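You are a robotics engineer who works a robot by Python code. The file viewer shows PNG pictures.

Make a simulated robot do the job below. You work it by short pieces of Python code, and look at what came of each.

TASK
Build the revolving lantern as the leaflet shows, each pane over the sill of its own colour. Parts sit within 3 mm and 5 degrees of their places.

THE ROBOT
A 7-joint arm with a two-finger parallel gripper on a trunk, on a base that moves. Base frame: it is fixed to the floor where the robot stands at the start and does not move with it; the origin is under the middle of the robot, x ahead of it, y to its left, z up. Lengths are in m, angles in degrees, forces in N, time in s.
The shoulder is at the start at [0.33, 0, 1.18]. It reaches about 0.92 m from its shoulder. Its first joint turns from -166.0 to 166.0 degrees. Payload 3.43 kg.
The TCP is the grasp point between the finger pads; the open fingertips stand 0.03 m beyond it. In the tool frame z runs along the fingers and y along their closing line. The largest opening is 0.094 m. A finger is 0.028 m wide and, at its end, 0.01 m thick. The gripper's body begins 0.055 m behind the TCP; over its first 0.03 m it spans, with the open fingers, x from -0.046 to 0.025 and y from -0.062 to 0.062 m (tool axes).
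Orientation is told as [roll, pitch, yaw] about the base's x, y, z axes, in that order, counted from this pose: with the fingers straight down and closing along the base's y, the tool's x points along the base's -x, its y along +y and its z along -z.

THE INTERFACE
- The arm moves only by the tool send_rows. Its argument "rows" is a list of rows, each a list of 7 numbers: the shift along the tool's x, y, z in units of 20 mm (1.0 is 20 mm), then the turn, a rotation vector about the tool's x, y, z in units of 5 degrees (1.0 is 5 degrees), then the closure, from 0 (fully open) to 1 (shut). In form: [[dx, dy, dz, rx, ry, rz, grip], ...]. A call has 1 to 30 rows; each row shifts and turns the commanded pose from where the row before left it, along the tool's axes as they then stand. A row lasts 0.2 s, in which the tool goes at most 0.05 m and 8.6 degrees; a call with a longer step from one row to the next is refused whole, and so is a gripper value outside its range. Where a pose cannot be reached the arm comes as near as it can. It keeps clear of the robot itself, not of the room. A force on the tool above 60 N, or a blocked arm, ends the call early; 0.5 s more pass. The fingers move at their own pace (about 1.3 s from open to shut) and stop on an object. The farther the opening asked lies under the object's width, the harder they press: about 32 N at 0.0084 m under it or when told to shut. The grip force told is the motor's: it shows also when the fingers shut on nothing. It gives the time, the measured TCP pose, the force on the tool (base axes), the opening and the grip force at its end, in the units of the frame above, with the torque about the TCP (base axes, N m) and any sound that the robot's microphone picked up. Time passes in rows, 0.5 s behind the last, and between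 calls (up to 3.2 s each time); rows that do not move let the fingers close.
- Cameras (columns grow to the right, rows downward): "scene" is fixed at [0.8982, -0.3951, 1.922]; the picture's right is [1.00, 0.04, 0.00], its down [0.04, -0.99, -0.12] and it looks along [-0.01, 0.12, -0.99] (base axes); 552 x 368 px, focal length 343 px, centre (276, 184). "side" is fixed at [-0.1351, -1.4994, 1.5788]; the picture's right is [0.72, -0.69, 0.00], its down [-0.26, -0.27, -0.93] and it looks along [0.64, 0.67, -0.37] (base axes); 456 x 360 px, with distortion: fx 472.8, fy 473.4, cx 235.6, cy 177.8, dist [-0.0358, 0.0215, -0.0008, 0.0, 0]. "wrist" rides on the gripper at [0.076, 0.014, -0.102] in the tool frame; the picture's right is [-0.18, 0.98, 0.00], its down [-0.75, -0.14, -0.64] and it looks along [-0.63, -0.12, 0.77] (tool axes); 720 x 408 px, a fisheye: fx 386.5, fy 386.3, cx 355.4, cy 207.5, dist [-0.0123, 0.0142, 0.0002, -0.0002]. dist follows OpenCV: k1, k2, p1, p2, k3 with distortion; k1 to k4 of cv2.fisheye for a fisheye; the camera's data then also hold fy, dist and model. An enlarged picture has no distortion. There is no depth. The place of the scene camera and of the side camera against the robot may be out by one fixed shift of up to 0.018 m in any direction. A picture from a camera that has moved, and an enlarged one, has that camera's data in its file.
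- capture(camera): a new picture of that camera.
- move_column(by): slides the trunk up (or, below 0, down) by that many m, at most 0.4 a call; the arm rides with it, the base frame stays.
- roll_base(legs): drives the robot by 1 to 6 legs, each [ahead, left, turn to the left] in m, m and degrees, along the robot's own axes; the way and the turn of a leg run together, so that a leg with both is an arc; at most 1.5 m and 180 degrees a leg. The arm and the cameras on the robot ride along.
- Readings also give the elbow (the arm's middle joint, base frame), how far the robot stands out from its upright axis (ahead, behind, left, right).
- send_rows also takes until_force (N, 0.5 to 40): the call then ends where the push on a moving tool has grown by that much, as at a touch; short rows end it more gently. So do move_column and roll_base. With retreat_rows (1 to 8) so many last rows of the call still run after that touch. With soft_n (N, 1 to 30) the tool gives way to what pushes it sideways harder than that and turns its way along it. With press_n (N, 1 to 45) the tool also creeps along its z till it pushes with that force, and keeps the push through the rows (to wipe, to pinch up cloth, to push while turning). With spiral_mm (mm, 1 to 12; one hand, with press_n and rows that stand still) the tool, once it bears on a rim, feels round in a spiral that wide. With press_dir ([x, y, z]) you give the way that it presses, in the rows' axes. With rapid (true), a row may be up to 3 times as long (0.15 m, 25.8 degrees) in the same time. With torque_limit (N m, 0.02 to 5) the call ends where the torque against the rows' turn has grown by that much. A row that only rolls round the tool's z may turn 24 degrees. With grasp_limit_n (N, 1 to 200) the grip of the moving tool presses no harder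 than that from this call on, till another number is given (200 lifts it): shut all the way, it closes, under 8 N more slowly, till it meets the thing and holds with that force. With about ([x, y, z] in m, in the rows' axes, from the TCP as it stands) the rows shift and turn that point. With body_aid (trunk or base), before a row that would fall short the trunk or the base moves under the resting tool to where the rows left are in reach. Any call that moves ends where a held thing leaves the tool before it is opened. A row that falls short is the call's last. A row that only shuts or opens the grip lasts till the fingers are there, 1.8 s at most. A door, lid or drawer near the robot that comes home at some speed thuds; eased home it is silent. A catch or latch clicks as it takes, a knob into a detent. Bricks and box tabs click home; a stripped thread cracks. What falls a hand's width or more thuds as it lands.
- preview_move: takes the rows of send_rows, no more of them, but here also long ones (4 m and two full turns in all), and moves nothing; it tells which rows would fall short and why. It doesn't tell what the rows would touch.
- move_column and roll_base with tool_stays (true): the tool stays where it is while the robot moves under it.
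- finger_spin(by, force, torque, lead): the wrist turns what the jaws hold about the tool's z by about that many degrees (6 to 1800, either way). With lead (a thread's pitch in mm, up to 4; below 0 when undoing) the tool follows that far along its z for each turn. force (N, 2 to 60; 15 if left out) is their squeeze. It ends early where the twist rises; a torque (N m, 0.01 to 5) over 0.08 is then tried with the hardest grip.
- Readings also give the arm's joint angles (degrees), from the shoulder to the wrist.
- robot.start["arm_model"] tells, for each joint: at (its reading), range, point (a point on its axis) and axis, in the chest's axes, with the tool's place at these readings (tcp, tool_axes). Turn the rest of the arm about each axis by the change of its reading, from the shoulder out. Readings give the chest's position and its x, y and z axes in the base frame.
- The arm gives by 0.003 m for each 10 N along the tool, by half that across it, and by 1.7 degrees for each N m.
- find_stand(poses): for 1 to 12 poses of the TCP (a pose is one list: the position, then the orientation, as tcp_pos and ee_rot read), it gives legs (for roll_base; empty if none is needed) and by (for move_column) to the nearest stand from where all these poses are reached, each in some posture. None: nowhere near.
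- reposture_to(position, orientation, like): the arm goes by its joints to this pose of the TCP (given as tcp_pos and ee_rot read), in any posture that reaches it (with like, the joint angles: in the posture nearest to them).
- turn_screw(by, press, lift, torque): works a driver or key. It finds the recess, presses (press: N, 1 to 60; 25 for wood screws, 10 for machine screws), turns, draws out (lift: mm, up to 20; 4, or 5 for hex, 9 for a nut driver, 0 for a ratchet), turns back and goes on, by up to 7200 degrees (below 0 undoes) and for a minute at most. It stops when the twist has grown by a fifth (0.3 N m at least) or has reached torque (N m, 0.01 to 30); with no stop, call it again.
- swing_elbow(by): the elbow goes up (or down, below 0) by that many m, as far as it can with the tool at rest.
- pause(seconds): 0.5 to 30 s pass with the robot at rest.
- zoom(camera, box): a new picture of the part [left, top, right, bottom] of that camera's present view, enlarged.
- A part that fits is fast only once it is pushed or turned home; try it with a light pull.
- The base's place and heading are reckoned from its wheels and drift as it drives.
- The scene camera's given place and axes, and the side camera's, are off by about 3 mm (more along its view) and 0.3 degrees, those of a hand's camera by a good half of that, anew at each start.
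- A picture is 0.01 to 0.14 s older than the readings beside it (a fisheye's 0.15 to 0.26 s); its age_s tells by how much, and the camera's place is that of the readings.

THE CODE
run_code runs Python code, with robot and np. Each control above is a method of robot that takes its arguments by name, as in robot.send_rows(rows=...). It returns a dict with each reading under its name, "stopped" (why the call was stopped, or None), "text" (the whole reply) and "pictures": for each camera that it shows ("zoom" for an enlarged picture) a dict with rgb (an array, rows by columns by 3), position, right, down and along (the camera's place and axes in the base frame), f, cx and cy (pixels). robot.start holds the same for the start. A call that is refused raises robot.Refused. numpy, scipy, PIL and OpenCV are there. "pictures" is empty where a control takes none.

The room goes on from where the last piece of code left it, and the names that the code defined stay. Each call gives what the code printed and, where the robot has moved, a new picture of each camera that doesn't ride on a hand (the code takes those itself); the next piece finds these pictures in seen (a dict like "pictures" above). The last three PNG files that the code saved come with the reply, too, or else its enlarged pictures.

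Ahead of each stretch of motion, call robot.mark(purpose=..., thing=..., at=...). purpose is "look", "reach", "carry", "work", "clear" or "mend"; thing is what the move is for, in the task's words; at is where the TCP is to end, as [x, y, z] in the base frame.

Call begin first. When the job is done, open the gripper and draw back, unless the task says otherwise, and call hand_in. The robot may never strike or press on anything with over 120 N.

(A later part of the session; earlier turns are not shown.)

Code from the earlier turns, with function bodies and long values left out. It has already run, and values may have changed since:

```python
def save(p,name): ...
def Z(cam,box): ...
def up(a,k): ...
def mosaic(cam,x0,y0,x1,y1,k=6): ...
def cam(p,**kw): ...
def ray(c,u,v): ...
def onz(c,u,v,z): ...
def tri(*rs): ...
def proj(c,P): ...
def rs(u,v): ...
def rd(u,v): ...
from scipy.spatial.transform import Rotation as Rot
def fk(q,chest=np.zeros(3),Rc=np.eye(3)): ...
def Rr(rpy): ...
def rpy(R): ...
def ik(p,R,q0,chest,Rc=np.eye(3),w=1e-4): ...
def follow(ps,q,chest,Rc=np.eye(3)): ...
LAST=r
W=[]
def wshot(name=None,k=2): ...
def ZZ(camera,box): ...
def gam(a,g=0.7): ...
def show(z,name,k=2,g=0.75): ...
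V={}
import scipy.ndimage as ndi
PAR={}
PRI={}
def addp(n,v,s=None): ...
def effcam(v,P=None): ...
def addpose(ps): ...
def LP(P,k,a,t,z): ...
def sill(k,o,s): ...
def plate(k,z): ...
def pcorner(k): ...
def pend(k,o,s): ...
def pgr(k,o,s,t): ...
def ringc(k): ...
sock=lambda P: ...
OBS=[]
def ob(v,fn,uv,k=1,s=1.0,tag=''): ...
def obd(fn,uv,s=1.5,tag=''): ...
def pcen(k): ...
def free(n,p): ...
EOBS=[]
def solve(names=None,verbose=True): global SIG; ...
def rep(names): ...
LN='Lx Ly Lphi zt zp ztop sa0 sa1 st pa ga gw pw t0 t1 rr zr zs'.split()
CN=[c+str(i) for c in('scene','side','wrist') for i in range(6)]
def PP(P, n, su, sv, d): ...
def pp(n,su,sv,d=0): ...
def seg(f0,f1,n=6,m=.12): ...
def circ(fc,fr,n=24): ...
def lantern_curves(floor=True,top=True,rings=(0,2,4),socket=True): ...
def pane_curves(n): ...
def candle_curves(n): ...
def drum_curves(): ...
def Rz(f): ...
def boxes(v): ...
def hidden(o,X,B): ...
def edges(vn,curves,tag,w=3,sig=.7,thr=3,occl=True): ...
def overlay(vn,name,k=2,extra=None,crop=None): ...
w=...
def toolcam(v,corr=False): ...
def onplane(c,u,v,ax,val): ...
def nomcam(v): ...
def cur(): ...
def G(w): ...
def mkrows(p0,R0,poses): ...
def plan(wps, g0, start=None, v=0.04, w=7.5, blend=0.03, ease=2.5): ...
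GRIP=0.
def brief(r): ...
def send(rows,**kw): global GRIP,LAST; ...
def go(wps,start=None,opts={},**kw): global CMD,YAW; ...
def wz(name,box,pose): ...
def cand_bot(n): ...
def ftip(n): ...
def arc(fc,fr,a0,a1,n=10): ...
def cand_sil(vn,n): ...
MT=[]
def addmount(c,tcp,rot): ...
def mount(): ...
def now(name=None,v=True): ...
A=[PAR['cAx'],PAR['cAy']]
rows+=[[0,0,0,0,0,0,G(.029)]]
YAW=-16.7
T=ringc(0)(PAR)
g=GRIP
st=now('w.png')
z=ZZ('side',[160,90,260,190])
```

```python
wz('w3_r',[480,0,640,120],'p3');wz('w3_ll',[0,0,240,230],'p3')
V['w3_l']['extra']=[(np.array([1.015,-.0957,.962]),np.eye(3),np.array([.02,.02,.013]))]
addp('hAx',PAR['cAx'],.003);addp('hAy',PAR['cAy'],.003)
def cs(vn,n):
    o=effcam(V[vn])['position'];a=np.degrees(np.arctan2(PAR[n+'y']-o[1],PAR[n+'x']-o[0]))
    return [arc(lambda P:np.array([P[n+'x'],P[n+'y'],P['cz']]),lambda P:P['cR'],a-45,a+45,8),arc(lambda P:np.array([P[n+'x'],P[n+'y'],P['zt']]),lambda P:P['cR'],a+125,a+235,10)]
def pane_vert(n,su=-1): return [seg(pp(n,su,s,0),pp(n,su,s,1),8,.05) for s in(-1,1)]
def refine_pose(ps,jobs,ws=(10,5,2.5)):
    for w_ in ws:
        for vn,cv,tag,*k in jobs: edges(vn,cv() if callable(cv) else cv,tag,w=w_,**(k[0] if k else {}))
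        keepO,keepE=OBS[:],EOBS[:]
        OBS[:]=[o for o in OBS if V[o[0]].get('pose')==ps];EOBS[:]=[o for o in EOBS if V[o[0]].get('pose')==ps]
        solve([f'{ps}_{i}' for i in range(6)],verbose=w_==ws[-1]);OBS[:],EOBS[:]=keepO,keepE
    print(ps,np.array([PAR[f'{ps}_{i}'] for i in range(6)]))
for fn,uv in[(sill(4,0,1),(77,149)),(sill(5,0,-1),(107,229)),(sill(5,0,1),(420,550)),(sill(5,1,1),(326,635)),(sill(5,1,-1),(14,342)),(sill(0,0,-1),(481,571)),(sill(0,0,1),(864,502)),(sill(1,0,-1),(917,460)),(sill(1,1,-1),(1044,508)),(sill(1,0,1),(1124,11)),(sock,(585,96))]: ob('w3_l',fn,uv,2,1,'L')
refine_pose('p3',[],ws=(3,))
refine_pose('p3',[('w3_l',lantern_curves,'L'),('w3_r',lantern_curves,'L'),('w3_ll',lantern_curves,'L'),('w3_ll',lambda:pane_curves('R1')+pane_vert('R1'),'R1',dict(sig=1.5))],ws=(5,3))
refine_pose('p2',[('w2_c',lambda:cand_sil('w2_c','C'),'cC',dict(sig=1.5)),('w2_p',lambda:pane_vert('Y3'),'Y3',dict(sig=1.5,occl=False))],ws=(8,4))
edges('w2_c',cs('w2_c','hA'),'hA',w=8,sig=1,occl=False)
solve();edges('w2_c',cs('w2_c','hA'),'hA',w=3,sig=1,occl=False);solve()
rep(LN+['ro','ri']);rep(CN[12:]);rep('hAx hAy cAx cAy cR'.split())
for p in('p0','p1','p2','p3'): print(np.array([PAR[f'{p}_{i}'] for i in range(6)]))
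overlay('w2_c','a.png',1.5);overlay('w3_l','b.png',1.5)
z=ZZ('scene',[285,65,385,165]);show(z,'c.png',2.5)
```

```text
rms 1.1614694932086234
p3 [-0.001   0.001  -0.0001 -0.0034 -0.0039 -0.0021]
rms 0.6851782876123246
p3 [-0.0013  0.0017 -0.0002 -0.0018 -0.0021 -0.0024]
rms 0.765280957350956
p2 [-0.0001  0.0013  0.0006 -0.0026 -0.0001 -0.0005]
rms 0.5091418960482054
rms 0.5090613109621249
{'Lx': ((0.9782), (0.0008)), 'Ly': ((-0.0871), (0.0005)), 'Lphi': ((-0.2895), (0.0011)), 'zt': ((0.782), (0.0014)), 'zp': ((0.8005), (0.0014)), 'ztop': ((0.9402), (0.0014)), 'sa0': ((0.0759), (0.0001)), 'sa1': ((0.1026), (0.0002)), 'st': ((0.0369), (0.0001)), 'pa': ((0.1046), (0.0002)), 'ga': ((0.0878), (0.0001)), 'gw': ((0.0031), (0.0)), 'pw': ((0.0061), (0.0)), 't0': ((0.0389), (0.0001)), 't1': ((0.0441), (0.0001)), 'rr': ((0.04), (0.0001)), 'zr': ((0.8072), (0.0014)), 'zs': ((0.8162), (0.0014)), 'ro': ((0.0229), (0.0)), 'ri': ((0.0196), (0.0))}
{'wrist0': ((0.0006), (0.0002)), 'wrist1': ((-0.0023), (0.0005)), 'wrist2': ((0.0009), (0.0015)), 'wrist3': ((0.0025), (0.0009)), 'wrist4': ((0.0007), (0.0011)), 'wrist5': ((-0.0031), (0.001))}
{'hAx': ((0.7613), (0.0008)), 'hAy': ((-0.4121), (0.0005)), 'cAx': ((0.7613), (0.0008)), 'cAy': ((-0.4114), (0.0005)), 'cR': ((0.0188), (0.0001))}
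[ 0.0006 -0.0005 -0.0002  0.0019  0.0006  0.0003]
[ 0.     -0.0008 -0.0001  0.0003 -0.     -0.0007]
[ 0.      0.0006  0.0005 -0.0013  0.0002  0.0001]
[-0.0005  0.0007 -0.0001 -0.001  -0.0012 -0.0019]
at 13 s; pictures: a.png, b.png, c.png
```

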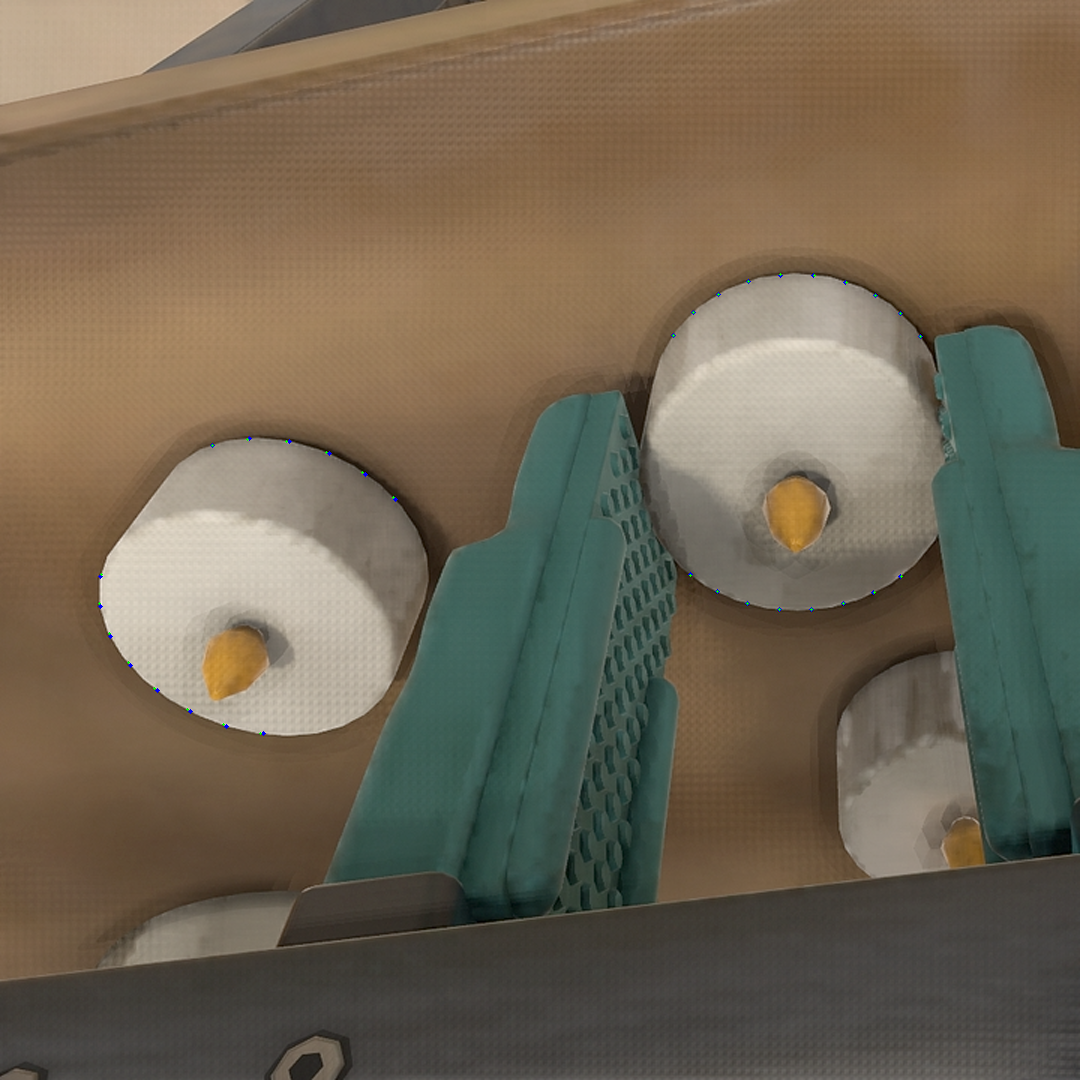

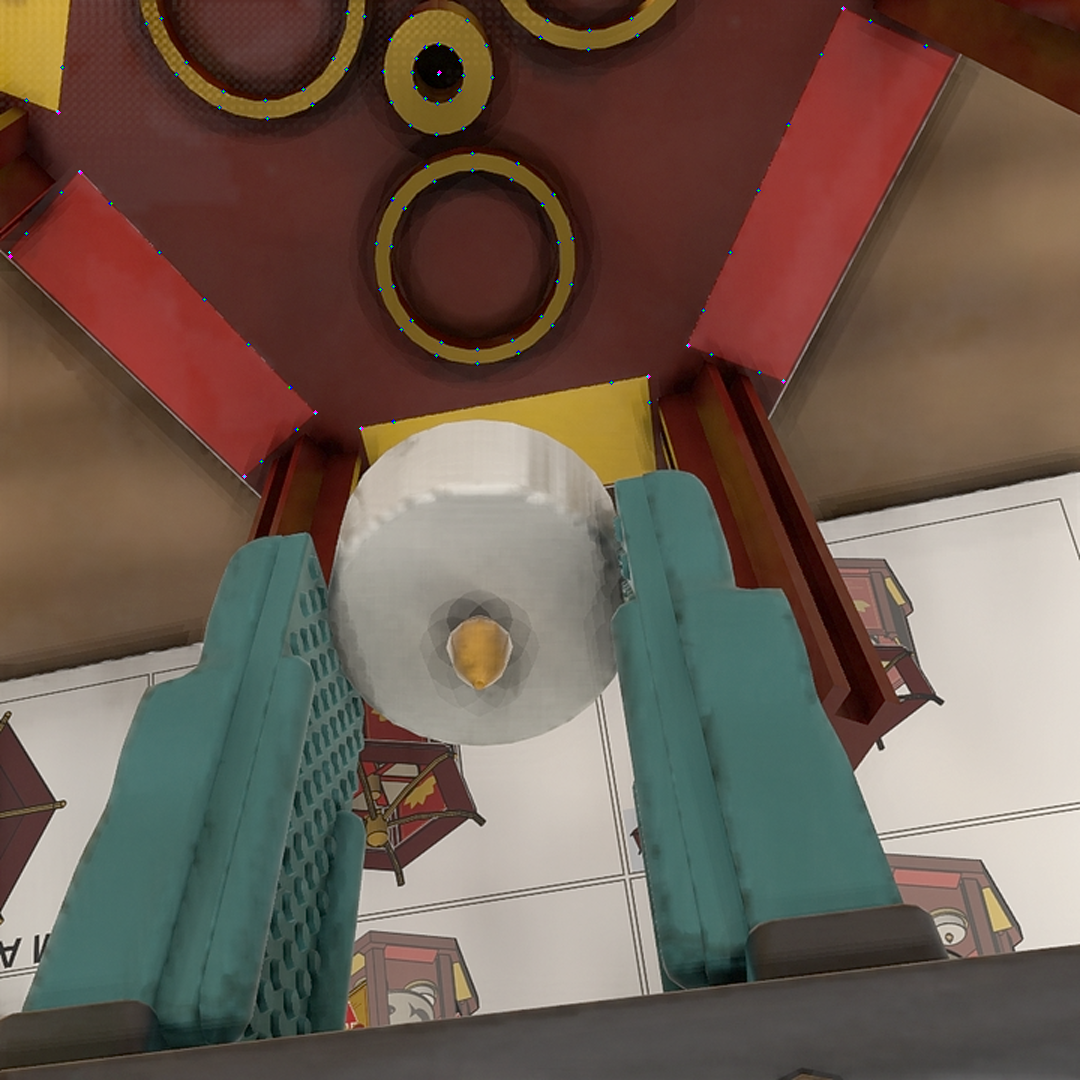

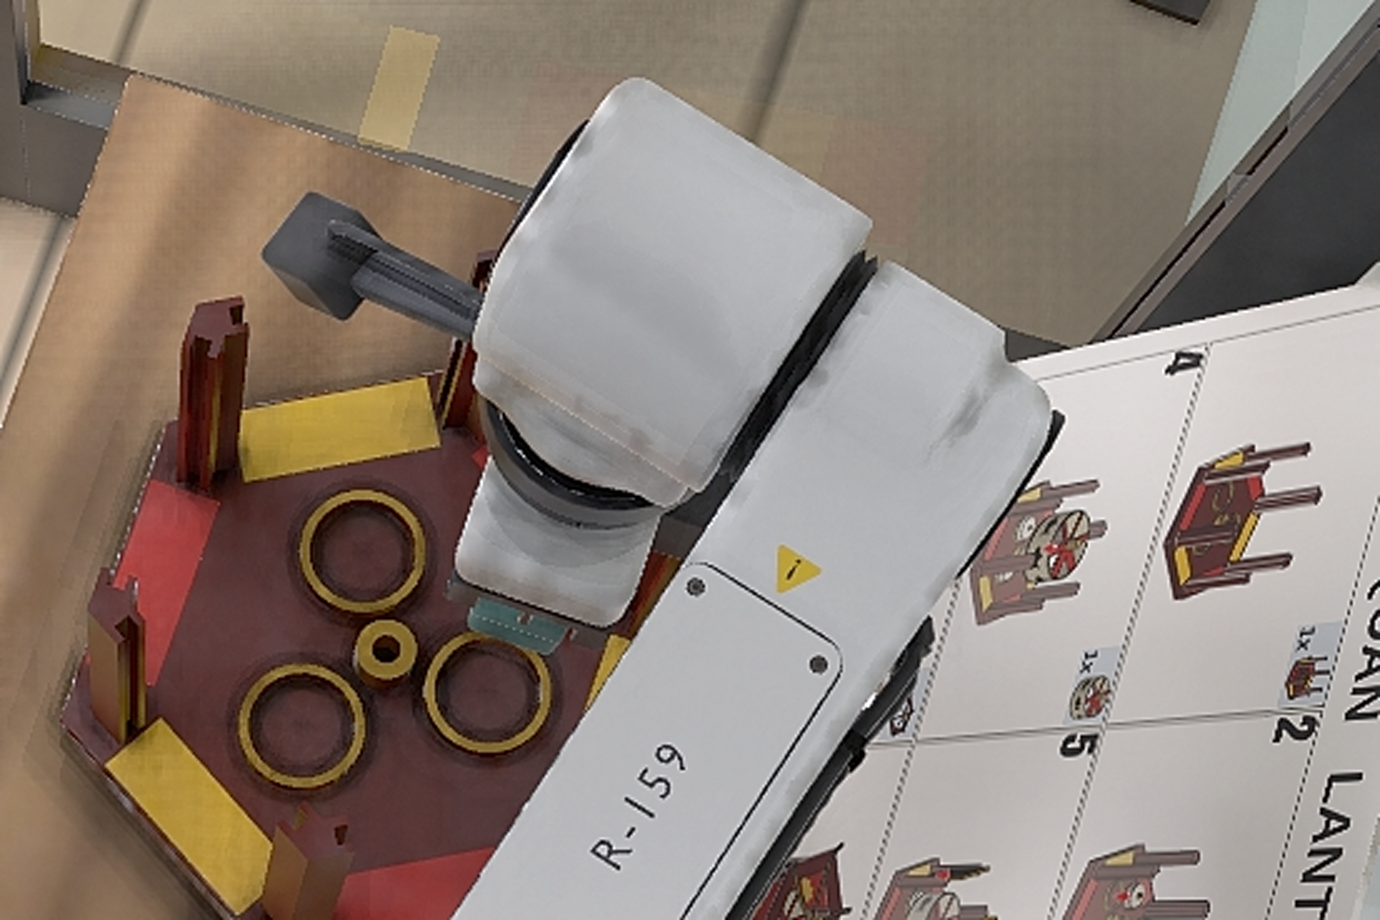

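```python
def addpose(ps):
    if ps+'_0' not in PAR:
        for i in range(6): addp(f'{ps}_{i}',0,.0007 if i<3 else .002)
for n in PRI:
    if n[0]=='p' and n[1].isdigit(): PRI[n]=(0.,.0007 if int(n[-1])<3 else .002)
def true(vn):
    P=dict(PAR);P.update({f'wrist{i}':0. for i in range(6)});c=effcam(V[vn],P);mp,mR=mount()
    R=np.stack([c['right'],c['down'],c['along']],1)@mR.T;e=rpy(R);e[2]+=360*round((YAW-e[2])/360);return c['position']-R@mp,e
solve();rep(['Lx','Ly','zt','zp','zr','cz']);rep(CN[12:])
p,e=true('w2_c');H=Rr(e).T@(np.array([PAR['hAx'],PAR['hAy'],PAR['zt']])-p);print('candle bottom in tool',H)
st=true('w3_l');print(st)
T=ringc(0)(PAR);tgt=T+[0,0,.010]-Rr([0,0,-16.7])@H;print(tgt)
go([(tgt[0],tgt[1],.94,-16.7,GRIP),(*tgt,-16.7,GRIP)],start=st,v=.03)
now('w.png');wz('w4_l',[190,0,520,290],'p4')
overlay('w4_l','a.png',2,extra=np.vstack([g(PAR)[0] for g in lantern_curves()]))
```

```text
rms 0.49992458458013717
{'Lx': ((0.978), (0.001)), 'Ly': ((-0.0871), (0.0006)), 'zt': ((0.7825), (0.0015)), 'zp': ((0.801), (0.0015)), 'zr': ((0.8077), (0.0015)), 'cz': ((0.8002), (0.0015))}
{'wrist0': ((0.0006), (0.0003)), 'wrist1': ((-0.0023), (0.0005)), 'wrist2': ((0.0003), (0.0015)), 'wrist3': ((0.0023), (0.0011)), 'wrist4': ((0.0004), (0.0014)), 'wrist5': ((-0.0024), (0.0012))}
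candle bottom in tool [0.0015 0.0007 0.0408]
(array([ 1.0153, -0.0968,  0.9912]), array([ -0.0504,   0.1385, -16.7195]))
[ 1.0175 -0.0996  0.8585]
tcp [1.0191, -0.1018, 0.8599] [0.2, -0.4, -16.8] F [-0.1, 1.2, -0.7] M [-0.02, -0.03, -0.02] w 0.0355 22.3 q [26.1, 80.2, -96.3, 82.6, -99.4, 82.4, -105.7] elb [0.8645, -0.3876, 1.1134] ch [0.5212, -0.2625, 1.181] stop: None
   ["joints allow a turn about the tool's z of: [290.0, -60.0]"]
   aim [  1.0175  -0.0996   0.8585   0.       0.     -16.7   ] 7 rows
by cam [ 1.019  -0.1025  0.8598] [  0.01  -0.42 -16.78] read [1.0191, -0.1018, 0.8599] [0.2, -0.4, -16.8]
at 15 s; pictures: scene, side, w.png, a.png
```

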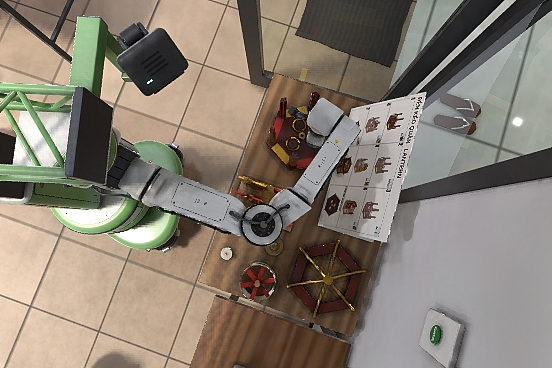

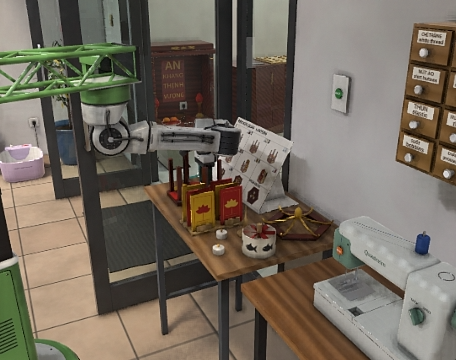

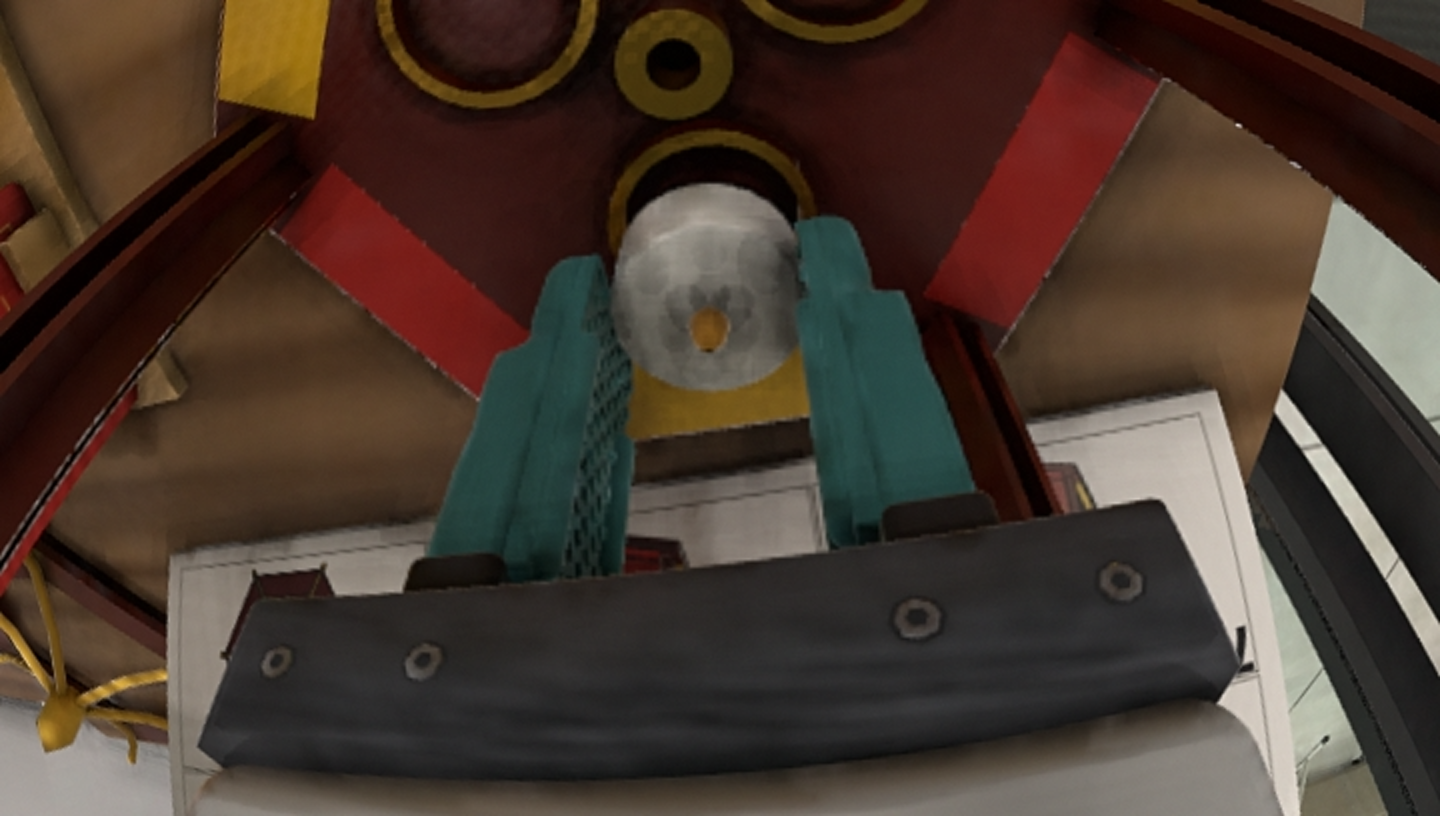

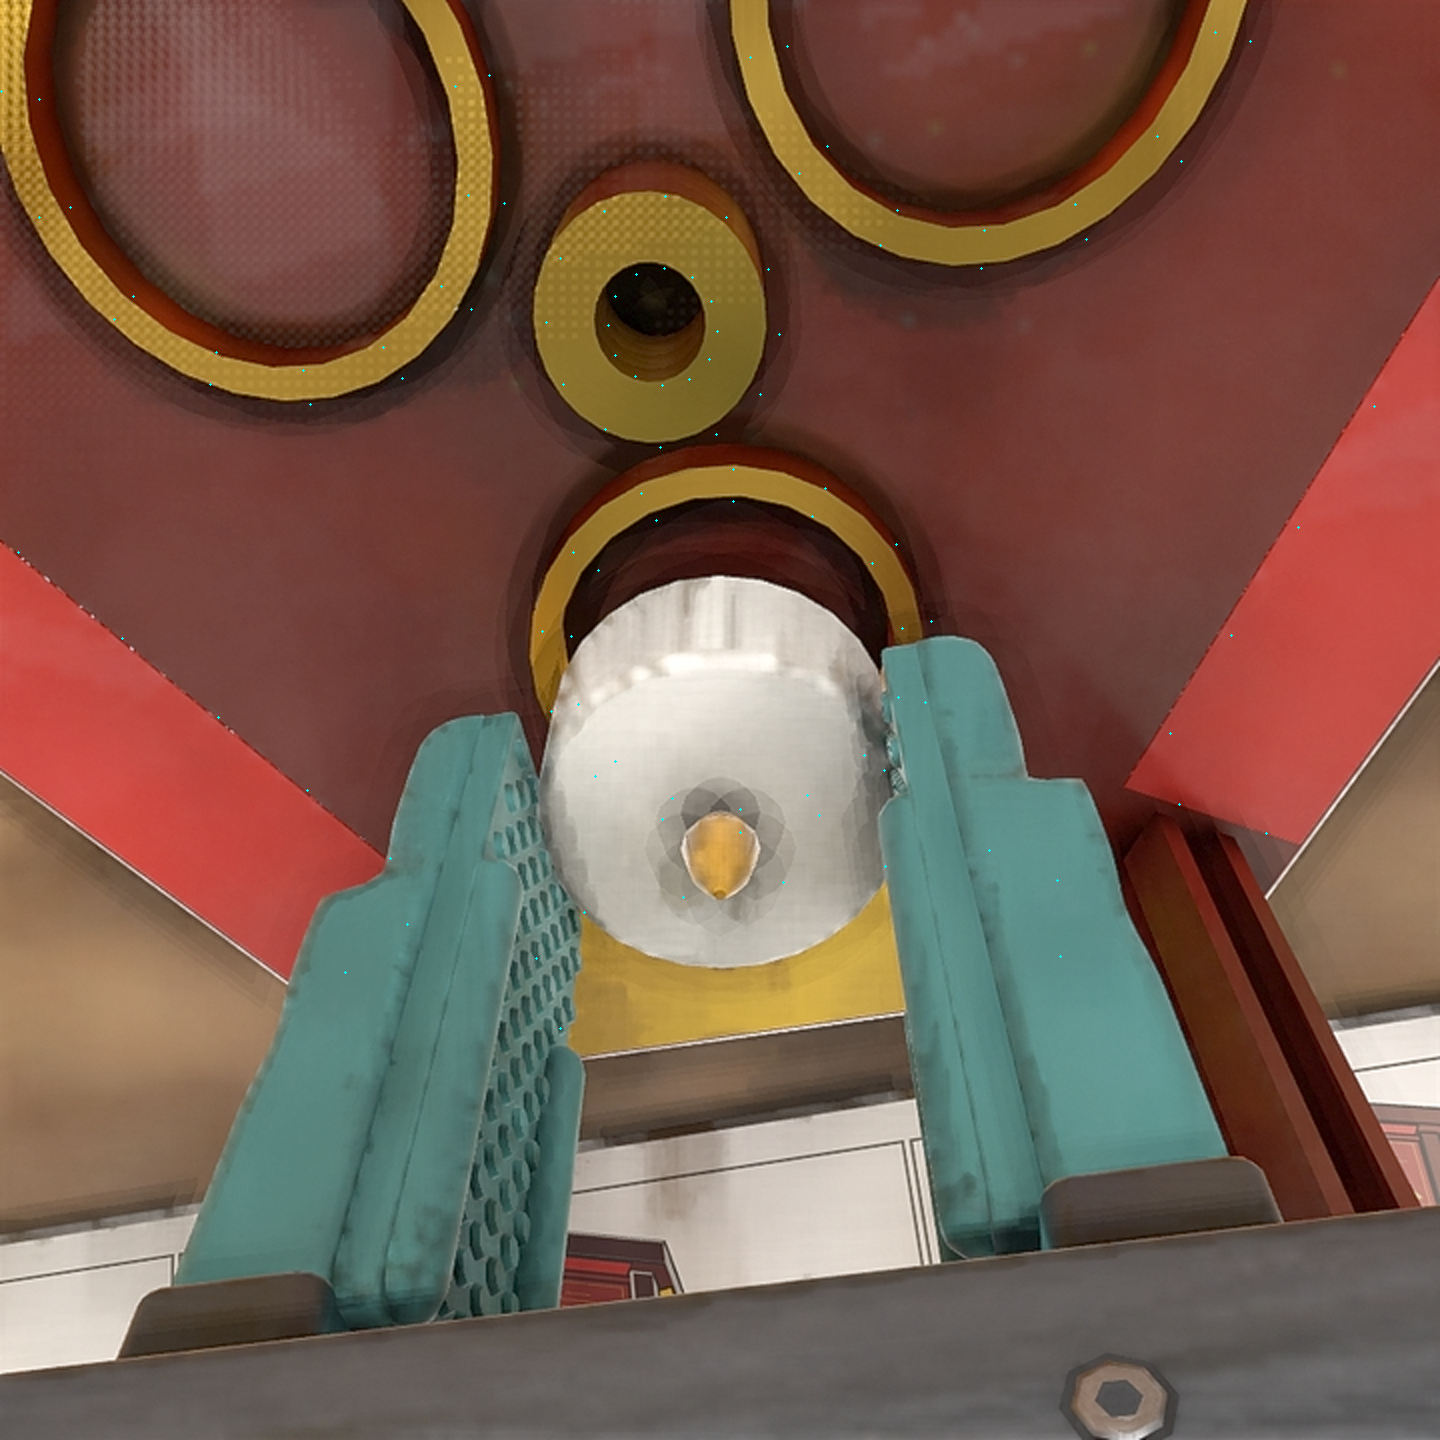

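```python
def coarse(vn,curves,Rg=16,occl=True):
    v=V[vn];c=effcam(v);im=ndi.gaussian_filter(np.sqrt(v['rgb']*255.),(1,1,0));H_,W_=im.shape[:2]
    gx=np.gradient(im,axis=1);gy=np.gradient(im,axis=0)
    XT=[g(PAR) for g in curves];X=np.vstack([x for x,_ in XT]);T=np.vstack([t for _,t in XT])
    uv=proj(c,X);d=proj(c,X+1e-4*T)-uv;d/=np.linalg.norm(d,axis=1)[:,None];n=np.stack([-d[:,1],d[:,0]],1)
    ok=(uv[:,0]>Rg+1)&(uv[:,0]<W_-Rg-2)&(uv[:,1]>Rg+1)&(uv[:,1]<H_-Rg-2)&((X-c['position'])@c['along']>0)
    if occl: ok&=~hidden(c['position'],X,boxes(v))
    uv=np.round(uv[ok]).astype(int);n=n[ok];best=(0,0,0)
    for du in range(-Rg,Rg+1):
        for dv in range(-Rg,Rg+1):
            s=np.minimum(np.linalg.norm(gx[uv[:,1]+dv,uv[:,0]+du]*n[:,:1]+gy[uv[:,1]+dv,uv[:,0]+du]*n[:,1:],axis=1),20).sum()
            if s>best[0]: best=(s,du,dv)
    dep=np.median((X[ok]-c['position'])@c['along']);ps=v['pose']
    PAR[ps+'_0']-=best[1]/c['f']*dep;PAR[ps+'_1']-=best[2]/c['f']*dep;print('coarse',best[1:],ok.sum())
def heldbox(vn,c,e):
    v=V[vn];R=Rr(v['rot']);v['extra']=v.get('extra',[])+[(v['tcp']+R@np.array(c),R,np.array(e))]
heldbox('w4_l',[0,0,.028],[.021,.021,.014])
wz('w4_r',[440,0,640,190],'p4');wz('w4_ll',[90,0,290,210],'p4')
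coarse('w4_l',lantern_curves(top=False))
refine_pose('p4',[(v,lantern_curves(top=False),'L') for v in('w4_l','w4_r','w4_ll')],ws=(5,3))
solve();rep(['Lx','Ly','zt','zp','zr','cz','ri','cR']);rep(CN[12:])
p,e=true('w2_c');H=Rr(e).T@(np.array([PAR['hAx'],PAR['hAy'],PAR['zt']])-p)
st=true('w4_l');print(st);B=st[0]+Rr(st[1])@H;print('candle bottom',B,'ring',ringc(0)(PAR),'d',ringc(0)(PAR)-B)
t_=np.linspace(0,2*np.pi,40);CC=np.stack([np.cos(t_),np.sin(t_),0*t_],1)
overlay('w4_l','a.png',2,extra=np.vstack([B+CC*PAR['cR'],B+CC*PAR['cR']+[0,0,PAR['cz']-PAR['zt']]]))
```

```text
coarse (-6, -2) 71
rms 0.6014649767233984
p4 [ 0.0013  0.0008 -0.0001  0.002   0.0001 -0.0009]
rms 0.4997035314070784
{'Lx': ((0.9775), (0.0009)), 'Ly': ((-0.0874), (0.0006)), 'zt': ((0.7828), (0.0015)), 'zp': ((0.8013), (0.0015)), 'zr': ((0.8079), (0.0015)), 'cz': ((0.8005), (0.0015)), 'ri': ((0.0196), (0.0)), 'cR': ((0.0188), (0.0001))}
{'wrist0': ((0.0006), (0.0002)), 'wrist1': ((-0.0022), (0.0005)), 'wrist2': ((0.0001), (0.0015)), 'wrist3': ((0.0028), (0.001)), 'wrist4': ((0.0002), (0.0012)), 'wrist5': ((-0.0026), (0.0012))}
(array([ 1.0196, -0.1018,  0.8602]), array([ -0.0021,  -0.3297, -16.75  ]))
candle bottom [ 1.0184 -0.1008  0.8197] ring [ 1.0158 -0.0988  0.8079] d [-0.0026  0.002  -0.0118]
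at 15 s; pictures: a.png
```

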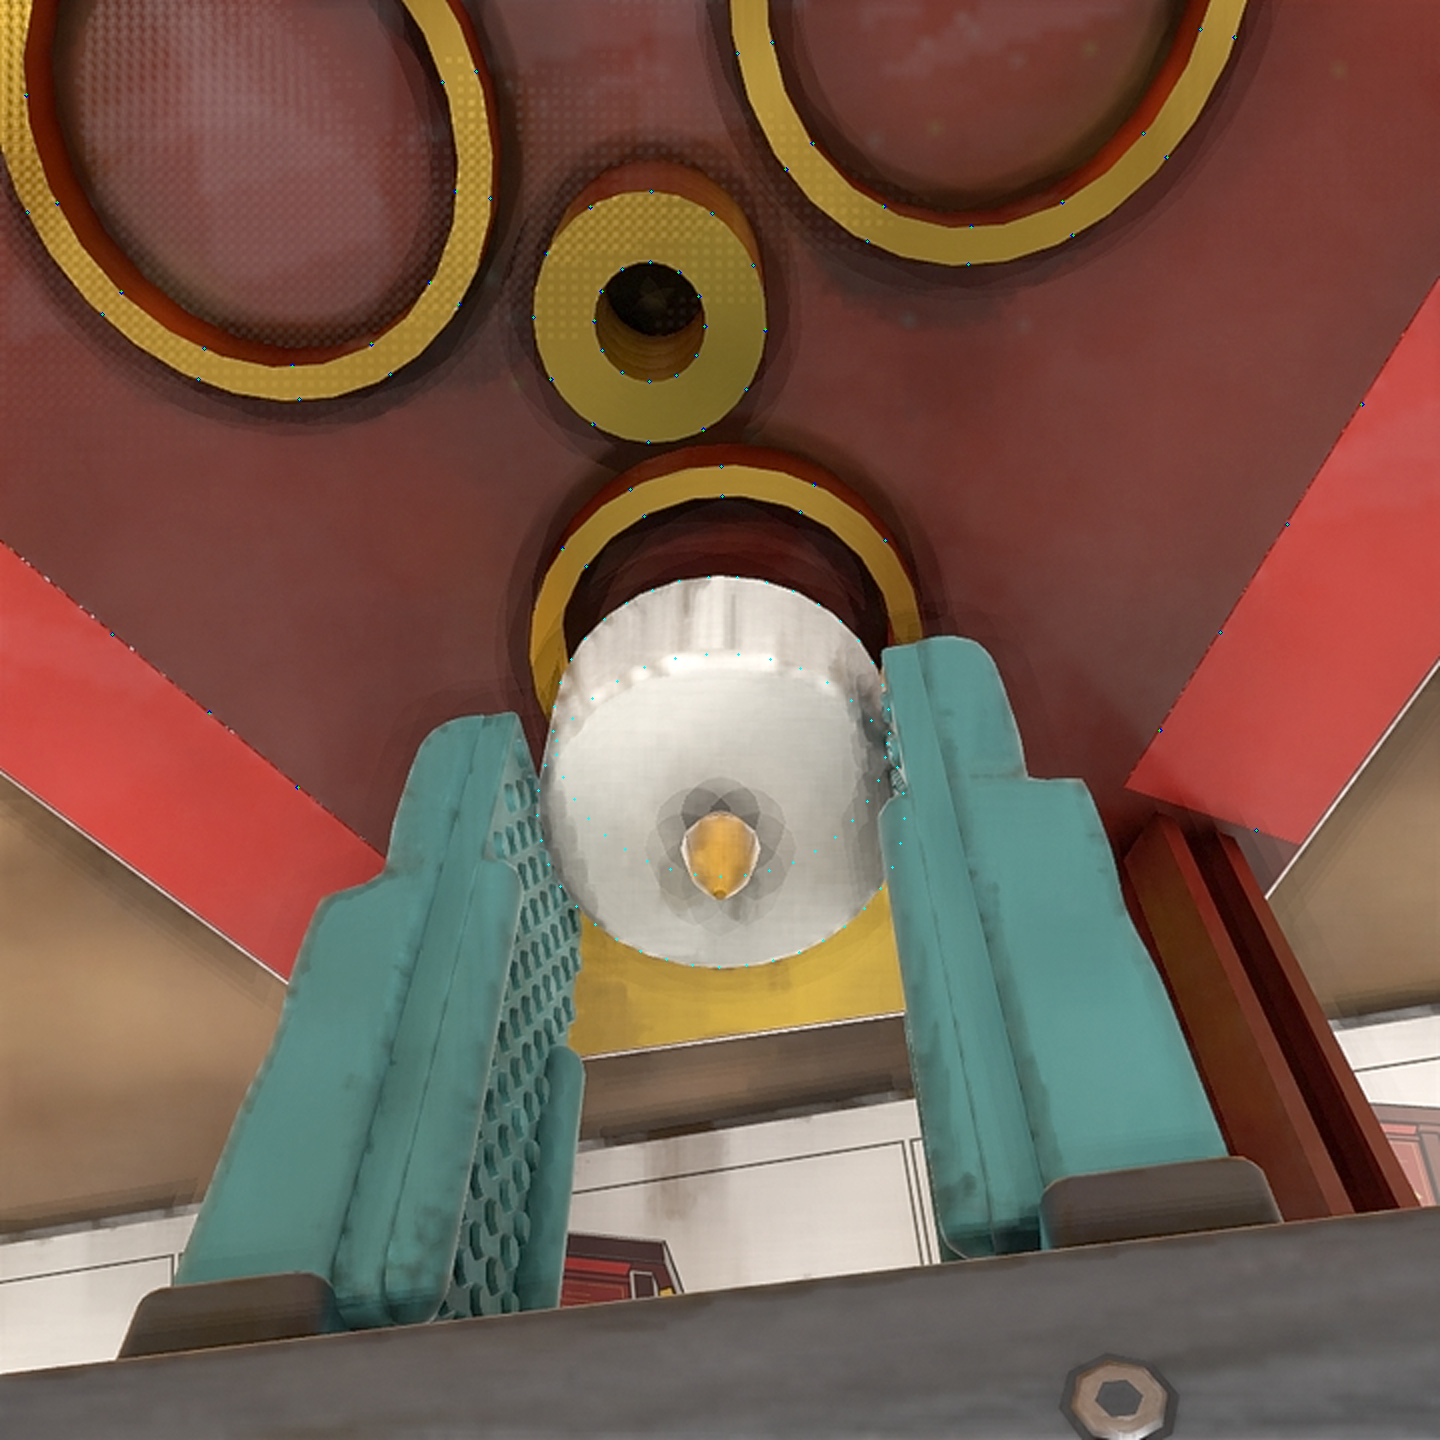

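```python
def servo(st,d,yaw=None,n=2,tilt=True,**kw):
    # small correction: shift the TCP by d (base axes), level the hand
    p,e=st;e1=np.array([0,0,e[2] if yaw is None else yaw]) if tilt else e
    ss=np.linspace(0,1,n+1)[1:]
    return send(mkrows(p,Rr(e),[(p+np.array(d)*s,Rr(e+(e1-e)*s),GRIP) for s in ss]),**kw)
tgt=ringc(0)(PAR)+[0,0,.003]-Rr([0,0,-16.7])@H;print(tgt)
servo(st,tgt-st[0],-16.7,n=3)
now();
def lan_look(ps,rings=(0,2,4),held=None,boxes_=([190,0,520,290],[440,0,640,190],[90,0,290,210]),**kw):
    names=[]
    for i,b in enumerate(boxes_):
        n=f'{ps}v{i}';wz(n,b,ps);names.append(n)
        if held: heldbox(n,*held)
    cv=lantern_curves(rings=rings,**kw)
    coarse(names[0],cv);refine_pose(ps,[(v,cv,'L') for v in names],ws=(5,3));return names[0]
vn=lan_look('p5',held=([0,0,.028],[.021,.021,.014]),top=False)
st=true(vn);print(st);B=st[0]+Rr(st[1])@H;print('d',ringc(0)(PAR)-B)
overlay(vn,'a.png',1.5,extra=np.vstack([B+CC*PAR['cR']]))
```

```text
[ 1.0172 -0.0998  0.8514]
tcp [1.016, -0.0988, 0.8523] [-0.2, 0.1, -16.7] F [0.1, -0.2, 0.7] M [-0.01, 0.02, -0.01] w 0.0355 22.3 q [25.7, 79.5, -96.9, 82.1, -99.5, 82.0, -105.7] elb [0.8643, -0.3884, 1.1076] ch [0.5212, -0.2625, 1.181] stop: None
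   ["joints allow a turn about the tool's z of: [290.0, -60.0]"]
by cam [ 1.0163 -0.099   0.85  ] [ -0.24   0.11 -16.74] read [1.016, -0.0988, 0.8523] [-0.2, 0.1, -16.7]
coarse (2, -13) 62
rms 0.5868536006550676
p5 [-0.0007  0.0025 -0.0009 -0.0016  0.0012  0.001 ]
(array([ 1.0174, -0.1001,  0.8525]), array([ -0.1643,   0.0027, -16.7431]))
d [-0.0002  0.0004 -0.0041]
at 16 s; pictures: scene, side, a.png
```

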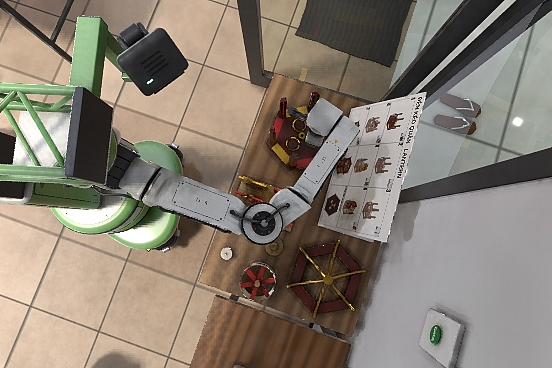

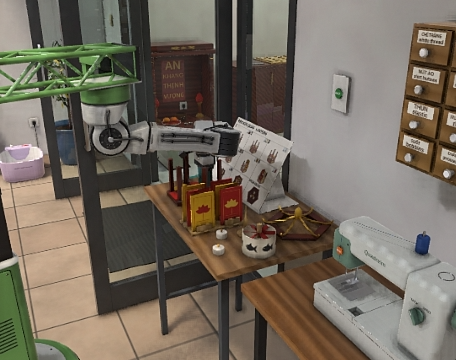

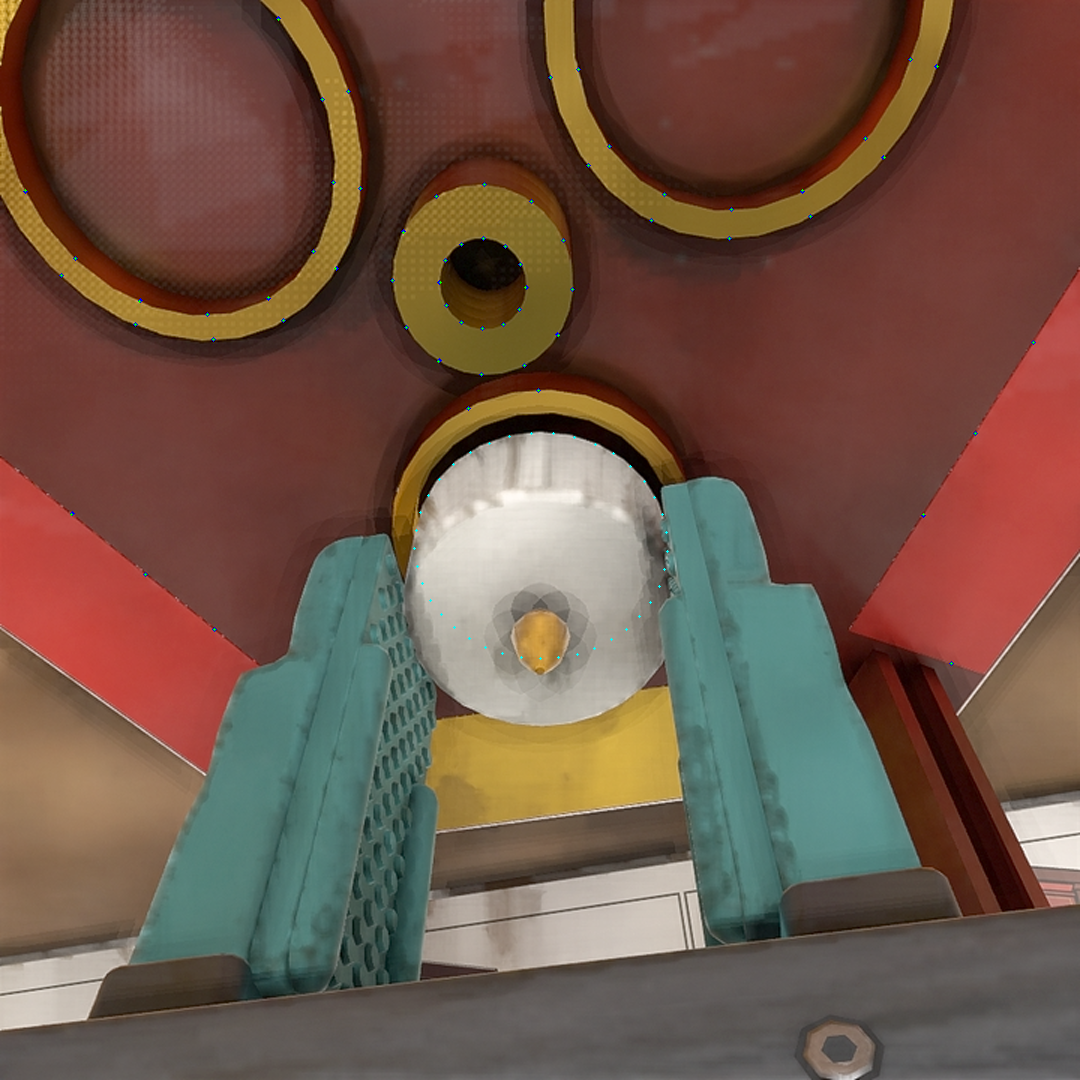

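```python
r=servo(st,[-.0002,.0004,-.0125],n=5,tilt=False,until_force=4)
now();vn=lan_look('p6',held=([0,0,.028],[.021,.021,.014]),top=False)
st=true(vn);print(st);B=st[0]+Rr(st[1])@H;print('d',ringc(0)(PAR)-B)
overlay(vn,'a.png',1.5,extra=np.vstack([B+CC*PAR['cR']]))
```

```text
tcp [1.0158, -0.0991, 0.8448] [-0.1, 0.2, -16.7] F [0.9, -0.4, 1.0] M [0.07, 0.04, 0.01] w 0.0355 22.9 q [25.6, 78.9, -97.3, 81.4, -99.9, 81.4, -106.1] elb [0.8642, -0.3854, 1.1028] ch [0.5212, -0.2624, 1.181] stop: stopped in row 5: the force on the tool changed by as much as was asked; the commanded pose now lies on the row's line, as far along as the tool got
   ["joints allow a turn about the tool's z of: [290.0, -60.0]", "stopped in row 5: the force on the tool changed by as much as was asked; the commanded pose now lies on the row's line, as far along as the tool got"]
by cam [ 1.0167 -0.1001  0.8433] [ -0.12   0.17 -16.65] read [1.0158, -0.0991, 0.8448] [-0.1, 0.2, -16.7]
coarse (-5, 1) 60
rms 0.48447485173061033
p6 [ 0.001   0.     -0.0002  0.0004 -0.0008  0.0006]
(array([ 1.0169, -0.0993,  0.8434]), array([ -0.1273,   0.1925, -16.7071]))
d [ 0.0004 -0.0005  0.005 ]
at 17 s; pictures: scene, side, a.png
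```

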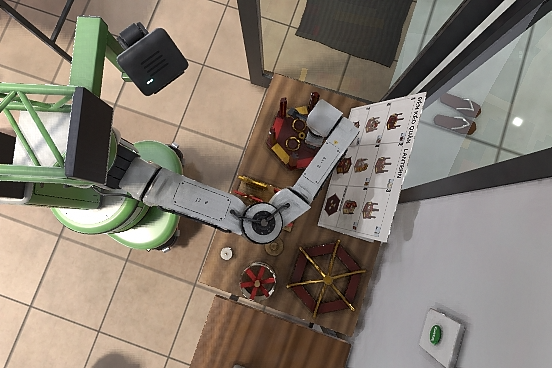

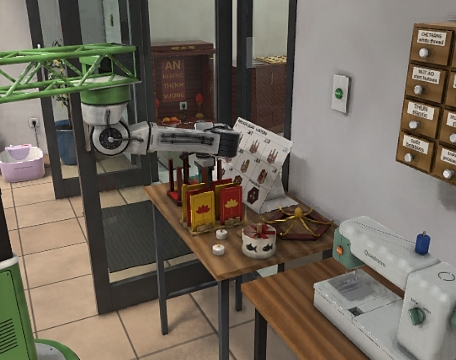

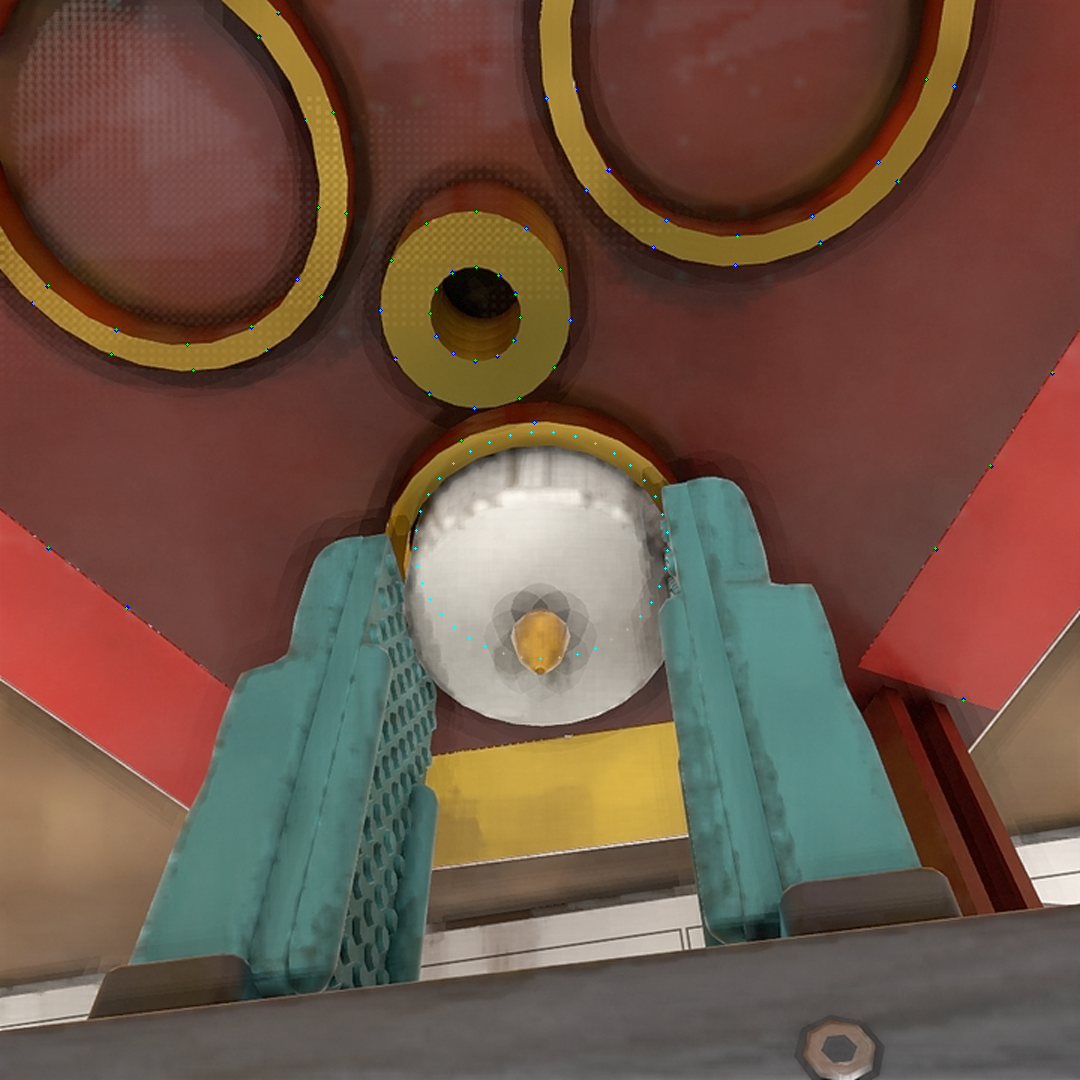

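```python
for n in PRI:
    if n[0]=='p' and n[1].isdigit(): PRI[n]=(0.,.001 if int(n[-1])<3 else .002)
def addpose(ps):
    if ps+'_0' not in PAR:
        for i in range(6): addp(f'{ps}_{i}',0,.001 if i<3 else .002)
robot.mark(purpose='clear',thing='candle',at=[1.016,-.099,.99])
send([[0,0,0,0,0,0,G(.052)]])
z=ZZ('wrist',[260,30,460,230]);show(z,'a.png',1.2)
Bc=[PAR['cBx'],PAR['cBy']];ZG=PAR['zt']+.040
robot.mark(purpose='reach',thing='candle',at=[*Bc,ZG])
go([(st[0][0],st[0][1],1.02,-16.7,G(.052)),(*Bc,1.02,-16.7,G(.058)),(*Bc,ZG+.004,-16.7,G(.058))],start=st,blend=.04)
now('w.png');wz('w7_c',[140,60,470,300],'p7');wz('w7_p',[440,0,720,300],'p7');show(V['w7_c'],'b.png',1.5)
```

```text
tcp [1.0156, -0.0984, 0.8451] [-0.1, 0.2, -16.7] F [0.5, -0.3, -0.3] M [0.01, 0.0, 0.01] w 0.0516 0.1 q [25.7, 78.9, -97.3, 81.6, -99.9, 81.4, -106.0] elb [0.8642, -0.3854, 1.1028] ch [0.5212, -0.2625, 1.181] stop: None
   ['mean force: [0.0, -0.01, 0.25]', "joints allow a turn about the tool's z of: [290.0, -60.0]"]
tcp [0.8242, -0.4178, 0.8242] [0.1, 0.0, -16.6] F [0.0, -1.0, -0.2] M [-0.01, 0.02, 0.0] w 0.0575 0.2 q [88.8, 74.7, -105.0, 118.5, -110.6, 84.5, -130.8] elb [0.566, -0.6178, 1.0766] ch [0.5227, -0.2631, 1.1804] stop: None
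   ["joints allow a turn about the tool's z of: [320.0, -40.0]"]
   aim [  0.8251  -0.4163   0.8268   0.       0.     -16.7   ] 20 rows
by cam [ 0.8244 -0.417   0.8246] [  0.1   -0.06 -16.64] read [0.8242, -0.4178, 0.8242] [0.1, 0.0, -16.6]
at 23 s; pictures: scene, side, a.png, w.png, b.png
```

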